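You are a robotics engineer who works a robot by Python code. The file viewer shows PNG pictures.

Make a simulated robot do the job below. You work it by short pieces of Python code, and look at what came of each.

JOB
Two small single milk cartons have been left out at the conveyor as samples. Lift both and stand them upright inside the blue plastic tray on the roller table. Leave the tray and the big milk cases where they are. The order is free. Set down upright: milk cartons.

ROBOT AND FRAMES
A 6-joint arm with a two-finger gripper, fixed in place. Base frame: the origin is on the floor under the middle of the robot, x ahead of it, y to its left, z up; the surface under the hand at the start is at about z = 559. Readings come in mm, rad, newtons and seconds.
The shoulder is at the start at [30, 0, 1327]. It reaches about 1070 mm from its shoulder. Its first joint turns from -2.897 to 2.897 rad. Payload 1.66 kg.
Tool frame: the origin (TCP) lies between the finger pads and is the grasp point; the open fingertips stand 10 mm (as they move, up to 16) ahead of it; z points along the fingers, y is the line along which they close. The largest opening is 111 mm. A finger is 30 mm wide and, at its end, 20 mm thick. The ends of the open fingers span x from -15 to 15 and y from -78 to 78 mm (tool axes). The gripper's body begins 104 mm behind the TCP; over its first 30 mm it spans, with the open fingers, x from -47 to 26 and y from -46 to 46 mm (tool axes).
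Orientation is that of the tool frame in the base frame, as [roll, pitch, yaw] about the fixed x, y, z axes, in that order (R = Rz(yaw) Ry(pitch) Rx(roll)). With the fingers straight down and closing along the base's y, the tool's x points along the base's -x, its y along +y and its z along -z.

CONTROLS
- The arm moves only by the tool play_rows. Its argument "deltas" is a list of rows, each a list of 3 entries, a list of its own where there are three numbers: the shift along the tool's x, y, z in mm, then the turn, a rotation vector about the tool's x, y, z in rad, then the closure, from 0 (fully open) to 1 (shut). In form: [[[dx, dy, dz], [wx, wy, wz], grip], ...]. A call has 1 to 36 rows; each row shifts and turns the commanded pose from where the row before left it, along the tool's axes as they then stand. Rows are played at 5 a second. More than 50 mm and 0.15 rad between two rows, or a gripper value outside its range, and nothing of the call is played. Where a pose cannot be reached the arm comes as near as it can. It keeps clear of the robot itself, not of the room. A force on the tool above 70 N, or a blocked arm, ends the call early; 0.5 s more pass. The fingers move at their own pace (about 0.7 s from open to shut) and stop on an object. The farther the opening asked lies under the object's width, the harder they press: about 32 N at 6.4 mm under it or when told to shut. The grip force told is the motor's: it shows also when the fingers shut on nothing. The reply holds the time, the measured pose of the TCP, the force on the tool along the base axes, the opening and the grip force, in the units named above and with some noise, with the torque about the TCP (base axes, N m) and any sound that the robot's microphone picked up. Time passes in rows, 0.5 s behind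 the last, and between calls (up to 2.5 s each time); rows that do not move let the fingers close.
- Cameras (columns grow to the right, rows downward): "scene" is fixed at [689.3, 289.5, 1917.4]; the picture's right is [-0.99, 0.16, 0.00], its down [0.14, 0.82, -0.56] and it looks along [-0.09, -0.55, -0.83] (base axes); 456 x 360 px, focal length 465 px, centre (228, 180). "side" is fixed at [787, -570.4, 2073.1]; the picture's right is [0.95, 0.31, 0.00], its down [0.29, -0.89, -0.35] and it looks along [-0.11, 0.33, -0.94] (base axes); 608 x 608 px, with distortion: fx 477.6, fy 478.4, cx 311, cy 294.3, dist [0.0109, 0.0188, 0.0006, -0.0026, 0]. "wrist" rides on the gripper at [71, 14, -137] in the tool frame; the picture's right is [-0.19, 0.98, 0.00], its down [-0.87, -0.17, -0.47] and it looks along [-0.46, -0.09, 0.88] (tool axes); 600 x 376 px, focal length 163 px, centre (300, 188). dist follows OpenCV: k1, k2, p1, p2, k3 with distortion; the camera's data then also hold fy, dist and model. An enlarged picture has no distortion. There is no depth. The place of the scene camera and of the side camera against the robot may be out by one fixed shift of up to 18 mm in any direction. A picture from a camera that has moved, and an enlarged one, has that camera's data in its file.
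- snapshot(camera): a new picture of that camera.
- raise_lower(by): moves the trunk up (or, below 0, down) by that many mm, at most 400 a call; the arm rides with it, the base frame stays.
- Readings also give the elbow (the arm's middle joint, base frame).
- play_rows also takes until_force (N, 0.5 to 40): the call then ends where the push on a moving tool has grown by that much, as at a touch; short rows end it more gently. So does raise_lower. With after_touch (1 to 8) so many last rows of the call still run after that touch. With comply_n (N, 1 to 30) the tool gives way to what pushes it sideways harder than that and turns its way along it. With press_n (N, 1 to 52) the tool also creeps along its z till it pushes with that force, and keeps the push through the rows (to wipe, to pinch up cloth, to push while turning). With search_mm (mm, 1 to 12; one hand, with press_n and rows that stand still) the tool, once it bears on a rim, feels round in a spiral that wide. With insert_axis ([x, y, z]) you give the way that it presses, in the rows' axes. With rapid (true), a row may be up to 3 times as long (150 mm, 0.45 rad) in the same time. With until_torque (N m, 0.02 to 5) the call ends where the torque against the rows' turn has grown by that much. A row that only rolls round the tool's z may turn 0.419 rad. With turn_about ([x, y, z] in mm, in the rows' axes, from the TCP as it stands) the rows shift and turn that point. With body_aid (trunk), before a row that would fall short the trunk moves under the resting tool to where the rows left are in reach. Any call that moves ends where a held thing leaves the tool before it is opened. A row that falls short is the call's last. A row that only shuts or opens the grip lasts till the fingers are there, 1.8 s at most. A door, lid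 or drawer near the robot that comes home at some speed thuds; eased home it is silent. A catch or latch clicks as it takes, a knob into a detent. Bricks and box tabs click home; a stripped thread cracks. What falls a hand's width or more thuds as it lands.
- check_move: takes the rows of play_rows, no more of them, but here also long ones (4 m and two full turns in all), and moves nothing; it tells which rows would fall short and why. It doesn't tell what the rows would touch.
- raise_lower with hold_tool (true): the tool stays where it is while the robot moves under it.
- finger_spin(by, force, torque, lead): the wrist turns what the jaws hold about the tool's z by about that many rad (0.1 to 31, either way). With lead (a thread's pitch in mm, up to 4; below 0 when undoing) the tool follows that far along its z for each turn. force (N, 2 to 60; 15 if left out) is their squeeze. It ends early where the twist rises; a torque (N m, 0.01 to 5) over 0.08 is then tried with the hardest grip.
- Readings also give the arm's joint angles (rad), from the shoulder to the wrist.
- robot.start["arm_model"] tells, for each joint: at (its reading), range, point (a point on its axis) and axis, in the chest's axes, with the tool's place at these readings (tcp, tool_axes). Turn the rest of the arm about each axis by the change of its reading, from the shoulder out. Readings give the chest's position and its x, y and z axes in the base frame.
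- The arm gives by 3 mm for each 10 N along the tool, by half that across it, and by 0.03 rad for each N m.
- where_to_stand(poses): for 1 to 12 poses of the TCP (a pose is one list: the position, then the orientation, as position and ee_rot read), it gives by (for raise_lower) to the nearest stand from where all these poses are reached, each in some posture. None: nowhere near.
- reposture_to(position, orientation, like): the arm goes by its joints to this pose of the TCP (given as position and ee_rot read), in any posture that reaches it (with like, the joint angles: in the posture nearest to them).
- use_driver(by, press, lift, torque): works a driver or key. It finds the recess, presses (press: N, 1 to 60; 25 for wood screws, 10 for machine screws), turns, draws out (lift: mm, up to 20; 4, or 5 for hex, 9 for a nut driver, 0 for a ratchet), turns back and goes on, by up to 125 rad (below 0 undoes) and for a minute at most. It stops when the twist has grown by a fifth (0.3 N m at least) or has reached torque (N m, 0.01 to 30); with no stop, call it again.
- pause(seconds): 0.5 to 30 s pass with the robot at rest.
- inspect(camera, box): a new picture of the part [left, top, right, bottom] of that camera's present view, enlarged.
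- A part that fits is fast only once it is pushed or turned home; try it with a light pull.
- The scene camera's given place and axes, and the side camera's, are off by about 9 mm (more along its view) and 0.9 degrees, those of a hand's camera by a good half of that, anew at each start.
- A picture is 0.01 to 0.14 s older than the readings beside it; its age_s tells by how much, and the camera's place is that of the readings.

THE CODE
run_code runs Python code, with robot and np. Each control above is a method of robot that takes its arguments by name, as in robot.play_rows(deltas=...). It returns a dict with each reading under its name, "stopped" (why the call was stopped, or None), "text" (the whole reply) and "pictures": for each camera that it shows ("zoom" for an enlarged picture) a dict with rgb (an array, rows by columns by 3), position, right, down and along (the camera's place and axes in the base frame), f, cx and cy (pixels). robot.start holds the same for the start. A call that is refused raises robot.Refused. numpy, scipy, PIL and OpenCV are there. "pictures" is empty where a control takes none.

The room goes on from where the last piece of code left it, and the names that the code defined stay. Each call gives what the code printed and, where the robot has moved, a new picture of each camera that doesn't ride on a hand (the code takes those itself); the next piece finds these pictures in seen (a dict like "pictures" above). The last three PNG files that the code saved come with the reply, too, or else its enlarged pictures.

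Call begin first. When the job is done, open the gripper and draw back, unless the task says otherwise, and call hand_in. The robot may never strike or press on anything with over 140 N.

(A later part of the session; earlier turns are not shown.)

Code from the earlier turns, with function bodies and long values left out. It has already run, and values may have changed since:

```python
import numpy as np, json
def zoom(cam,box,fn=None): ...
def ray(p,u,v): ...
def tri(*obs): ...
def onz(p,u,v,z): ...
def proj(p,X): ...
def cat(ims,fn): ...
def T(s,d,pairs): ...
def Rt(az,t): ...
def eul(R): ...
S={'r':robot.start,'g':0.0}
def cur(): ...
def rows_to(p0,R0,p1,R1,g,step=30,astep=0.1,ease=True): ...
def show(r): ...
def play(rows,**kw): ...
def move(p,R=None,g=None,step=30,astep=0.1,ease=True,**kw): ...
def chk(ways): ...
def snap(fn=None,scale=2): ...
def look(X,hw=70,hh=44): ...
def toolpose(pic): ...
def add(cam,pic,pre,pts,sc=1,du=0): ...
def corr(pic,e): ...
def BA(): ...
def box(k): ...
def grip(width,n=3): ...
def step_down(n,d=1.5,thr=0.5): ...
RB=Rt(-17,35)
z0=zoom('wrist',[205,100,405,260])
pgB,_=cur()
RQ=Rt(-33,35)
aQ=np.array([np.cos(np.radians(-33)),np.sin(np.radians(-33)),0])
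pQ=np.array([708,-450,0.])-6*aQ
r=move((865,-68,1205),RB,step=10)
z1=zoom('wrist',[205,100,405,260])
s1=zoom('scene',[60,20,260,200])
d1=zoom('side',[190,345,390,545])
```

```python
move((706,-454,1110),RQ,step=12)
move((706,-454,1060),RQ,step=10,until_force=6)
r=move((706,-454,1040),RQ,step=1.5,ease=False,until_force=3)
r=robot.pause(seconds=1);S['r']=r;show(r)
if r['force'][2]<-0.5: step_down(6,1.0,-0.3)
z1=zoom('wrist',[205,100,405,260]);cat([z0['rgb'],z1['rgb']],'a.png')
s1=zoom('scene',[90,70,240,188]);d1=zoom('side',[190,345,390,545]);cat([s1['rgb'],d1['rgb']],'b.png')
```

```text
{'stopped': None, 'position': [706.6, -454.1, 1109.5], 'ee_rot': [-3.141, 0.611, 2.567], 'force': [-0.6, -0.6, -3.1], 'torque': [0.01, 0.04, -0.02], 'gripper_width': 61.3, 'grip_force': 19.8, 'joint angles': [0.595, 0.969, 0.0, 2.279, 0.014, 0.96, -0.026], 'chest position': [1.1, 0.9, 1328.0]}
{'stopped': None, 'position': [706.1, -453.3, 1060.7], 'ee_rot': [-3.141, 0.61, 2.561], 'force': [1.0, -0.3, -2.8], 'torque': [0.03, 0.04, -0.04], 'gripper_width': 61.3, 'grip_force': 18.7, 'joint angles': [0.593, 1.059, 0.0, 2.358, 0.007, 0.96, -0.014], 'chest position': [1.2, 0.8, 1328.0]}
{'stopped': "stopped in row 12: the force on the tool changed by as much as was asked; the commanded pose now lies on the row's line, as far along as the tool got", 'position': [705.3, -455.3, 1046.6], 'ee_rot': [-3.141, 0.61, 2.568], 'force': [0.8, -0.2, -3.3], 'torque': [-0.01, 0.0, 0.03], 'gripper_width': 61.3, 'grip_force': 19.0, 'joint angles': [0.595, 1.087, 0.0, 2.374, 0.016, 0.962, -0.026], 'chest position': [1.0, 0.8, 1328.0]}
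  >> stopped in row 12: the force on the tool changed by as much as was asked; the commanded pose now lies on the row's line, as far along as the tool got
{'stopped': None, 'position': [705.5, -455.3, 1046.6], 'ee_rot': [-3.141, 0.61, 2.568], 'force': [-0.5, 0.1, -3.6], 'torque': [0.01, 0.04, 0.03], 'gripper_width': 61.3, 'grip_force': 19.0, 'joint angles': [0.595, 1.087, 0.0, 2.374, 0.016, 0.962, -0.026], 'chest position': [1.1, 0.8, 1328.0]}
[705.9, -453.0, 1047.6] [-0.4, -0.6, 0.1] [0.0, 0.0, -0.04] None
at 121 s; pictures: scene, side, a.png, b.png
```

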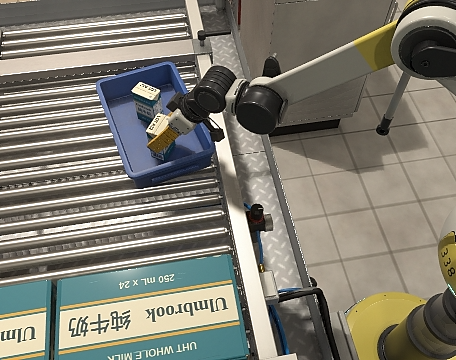

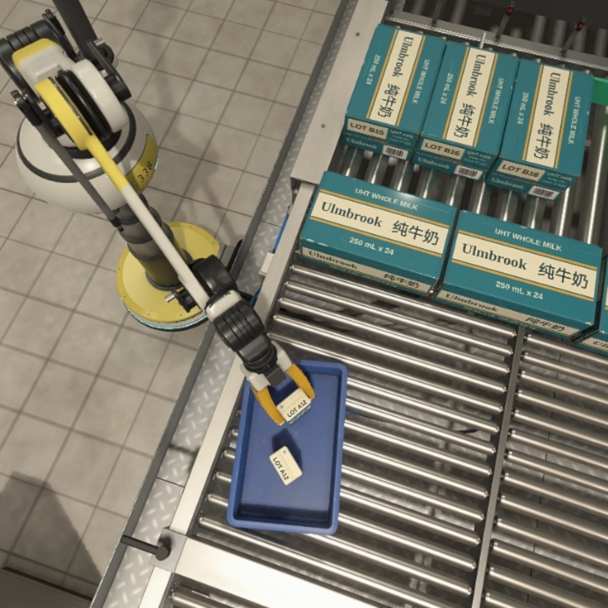

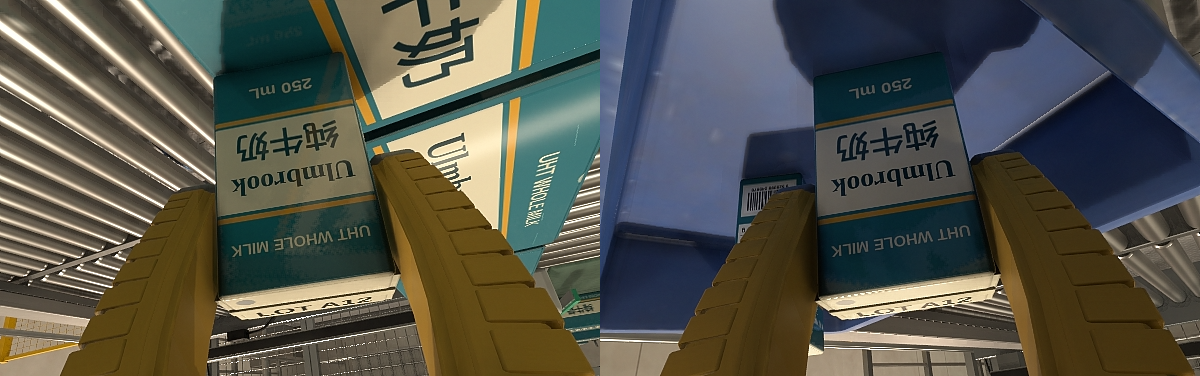

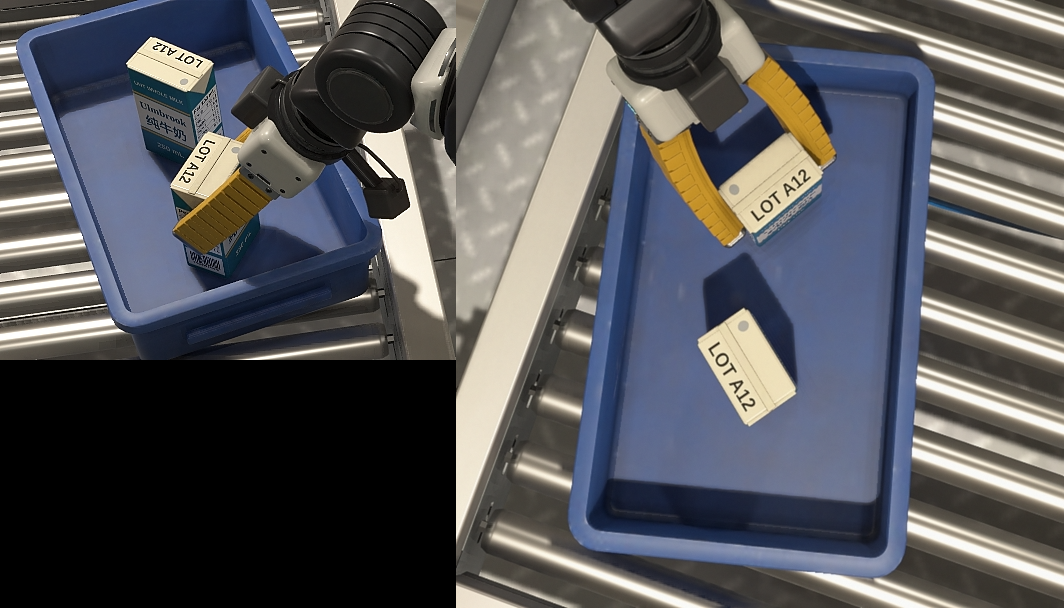

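```python
grip(66,3);grip(76,2);grip(88,2)
p,R=cur()
move(p-R[:,2]*65+[0,0,12],RQ,step=8,until_force=4)
p,R=cur()
move(p+[-30,20,100],RQ,step=20)
grip(111,2)
w=snap('c.png')
move((480,-290,1320),Rt(-30,10),step=30)
s1=zoom('scene',[80,55,240,195]);d1=zoom('side',[190,345,390,545]);cat([s1['rgb'],d1['rgb']],'b.png')
for k in ('scene','side'):
    a=robot.start['pictures'][k]['rgb'];b=robot.snapshot(camera=k)['pictures'][k]['rgb']
    S[k]=np.clip(np.abs(a.astype(int)-b.astype(int))*3,0,255).astype(np.uint8)
cat([S['scene'],S['side']],'a.png')
```

```text
{'stopped': None, 'position': [706.0, -453.6, 1047.1], 'ee_rot': [3.141, 0.611, 2.567], 'force': [0.6, -0.1, -0.3], 'torque': [0.02, -0.03, 0.0], 'gripper_width': 66.4, 'grip_force': 1.6, 'joint angles': [0.595, 1.089, 0.0, 2.379, 0.014, 0.96, -0.024], 'chest position': [0.9, 0.9, 1328.0]}
{'stopped': None, 'position': [706.0, -453.6, 1047.1], 'ee_rot': [3.141, 0.611, 2.567], 'force': [-0.4, 0.1, -0.2], 'torque': [-0.02, -0.03, -0.02], 'gripper_width': 75.8, 'grip_force': 0.7, 'joint angles': [0.595, 1.089, 0.0, 2.379, 0.014, 0.96, -0.024], 'chest position': [0.9, 0.9, 1328.0]}
{'stopped': None, 'position': [706.0, -453.6, 1047.1], 'ee_rot': [3.141, 0.611, 2.567], 'force': [0.0, 0.5, -0.1], 'torque': [0.01, 0.02, 0.0], 'gripper_width': 87.9, 'grip_force': 0.6, 'joint angles': [0.595, 1.089, 0.0, 2.379, 0.014, 0.96, -0.024], 'chest position': [0.9, 0.9, 1328.0]}
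{'stopped': None, 'position': [673.1, -433.1, 1111.5], 'ee_rot': [3.141, 0.611, 2.567], 'force': [0.7, 0.1, -0.1], 'torque': [0.03, 0.01, 0.02], 'gripper_width': 87.9, 'grip_force': 1.0, 'joint angles': [0.597, 0.89, 0.0, 2.367, 0.016, 0.96, -0.028], 'chest position': [0.8, 0.9, 1328.0]}
{'stopped': None, 'position': [643.9, -413.1, 1211.2], 'ee_rot': [3.141, 0.611, 2.567], 'force': [0.3, -0.1, 0.6], 'torque': [0.0, -0.01, 0.07], 'gripper_width': 87.9, 'grip_force': 0.4, 'joint angles': [0.595, 0.641, 0.0, 2.231, 0.016, 0.96, -0.026], 'chest position': [0.9, 0.9, 1328.0]}
{'stopped': None, 'position': [644.0, -413.1, 1211.3], 'ee_rot': [-3.14, 0.61, 2.559], 'force': [-0.3, 0.2, -1.1], 'torque': [-0.01, 0.02, -0.01], 'gripper_width': 110.9, 'grip_force': 0.1, 'joint angles': [0.593, 0.641, 0.0, 2.229, 0.007, 0.96, -0.012], 'chest position': [0.9, 0.9, 1328.0]}
{'stopped': None, 'position': [480.4, -290.5, 1319.9], 'ee_rot': [-3.137, 0.175, 2.622], 'force': [-0.4, 0.5, 0.2], 'torque': [-0.03, -0.04, -0.03], 'gripper_width': 110.9, 'grip_force': 0.1, 'joint angles': [0.574, 0.192, 0.0, 1.953, 0.005, 1.396, -0.054], 'chest position': [0.9, 0.9, 1328.0]}
at 133 s; pictures: scene, side, c.png, b.png, a.png
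```

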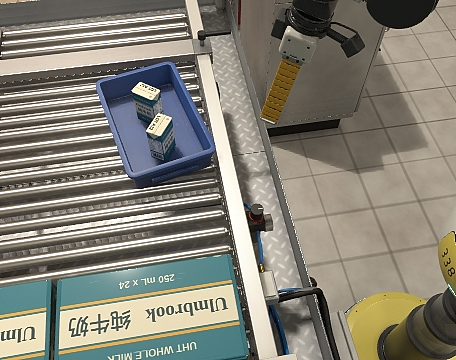

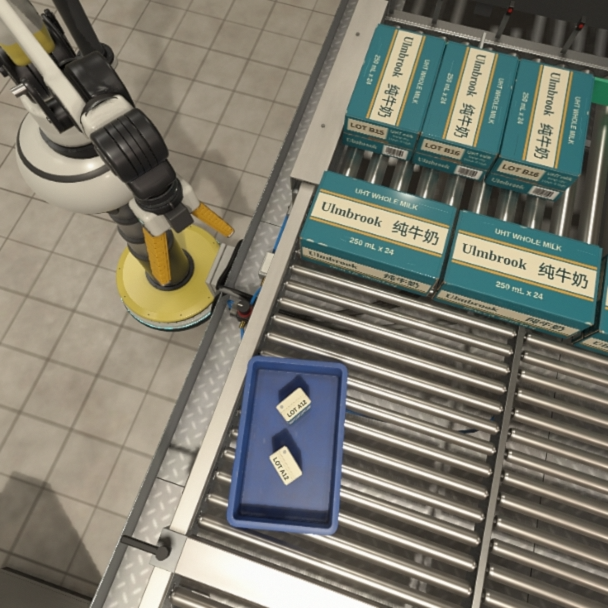

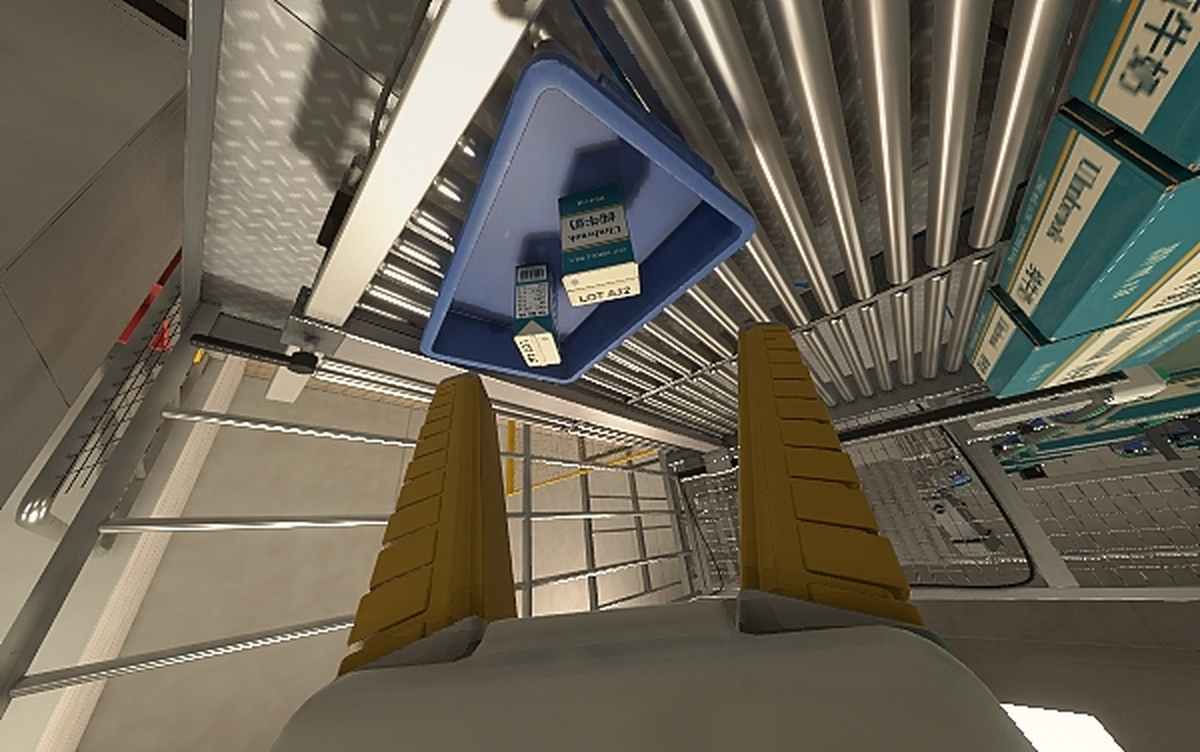

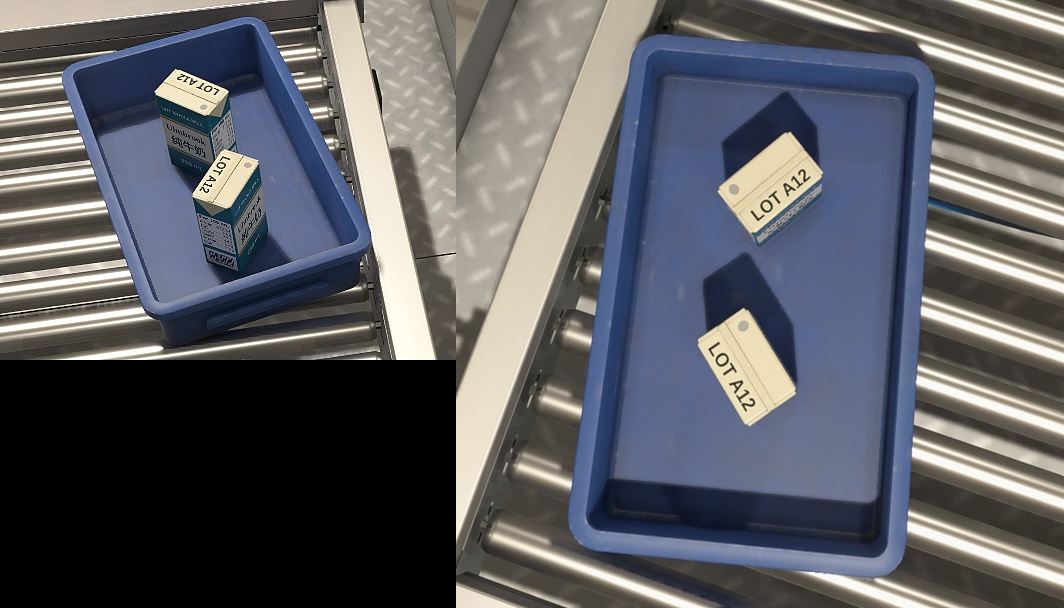

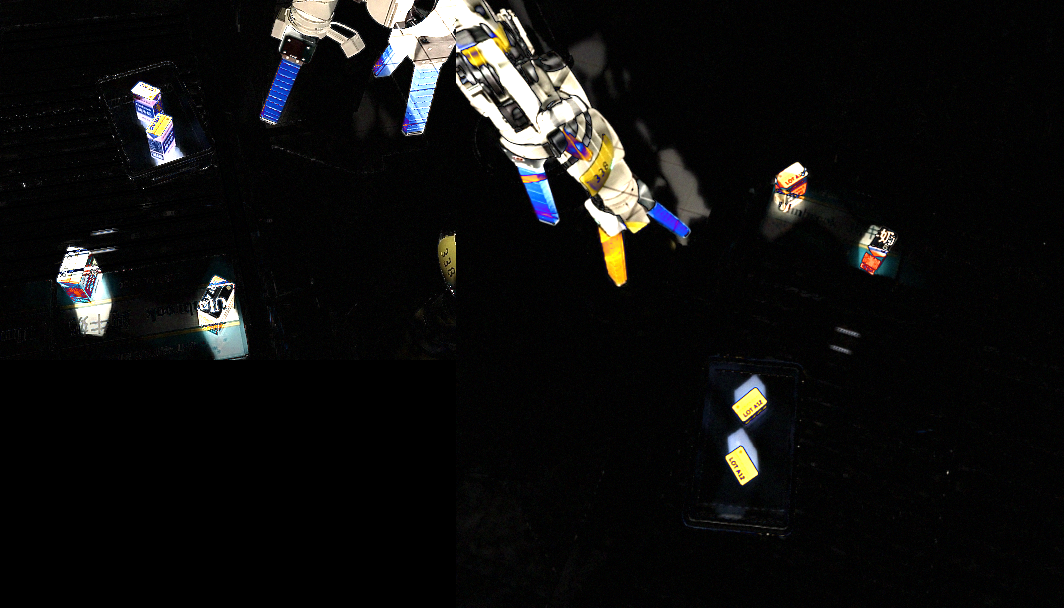

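Request:
hand_in()

```text
Handed in.
```

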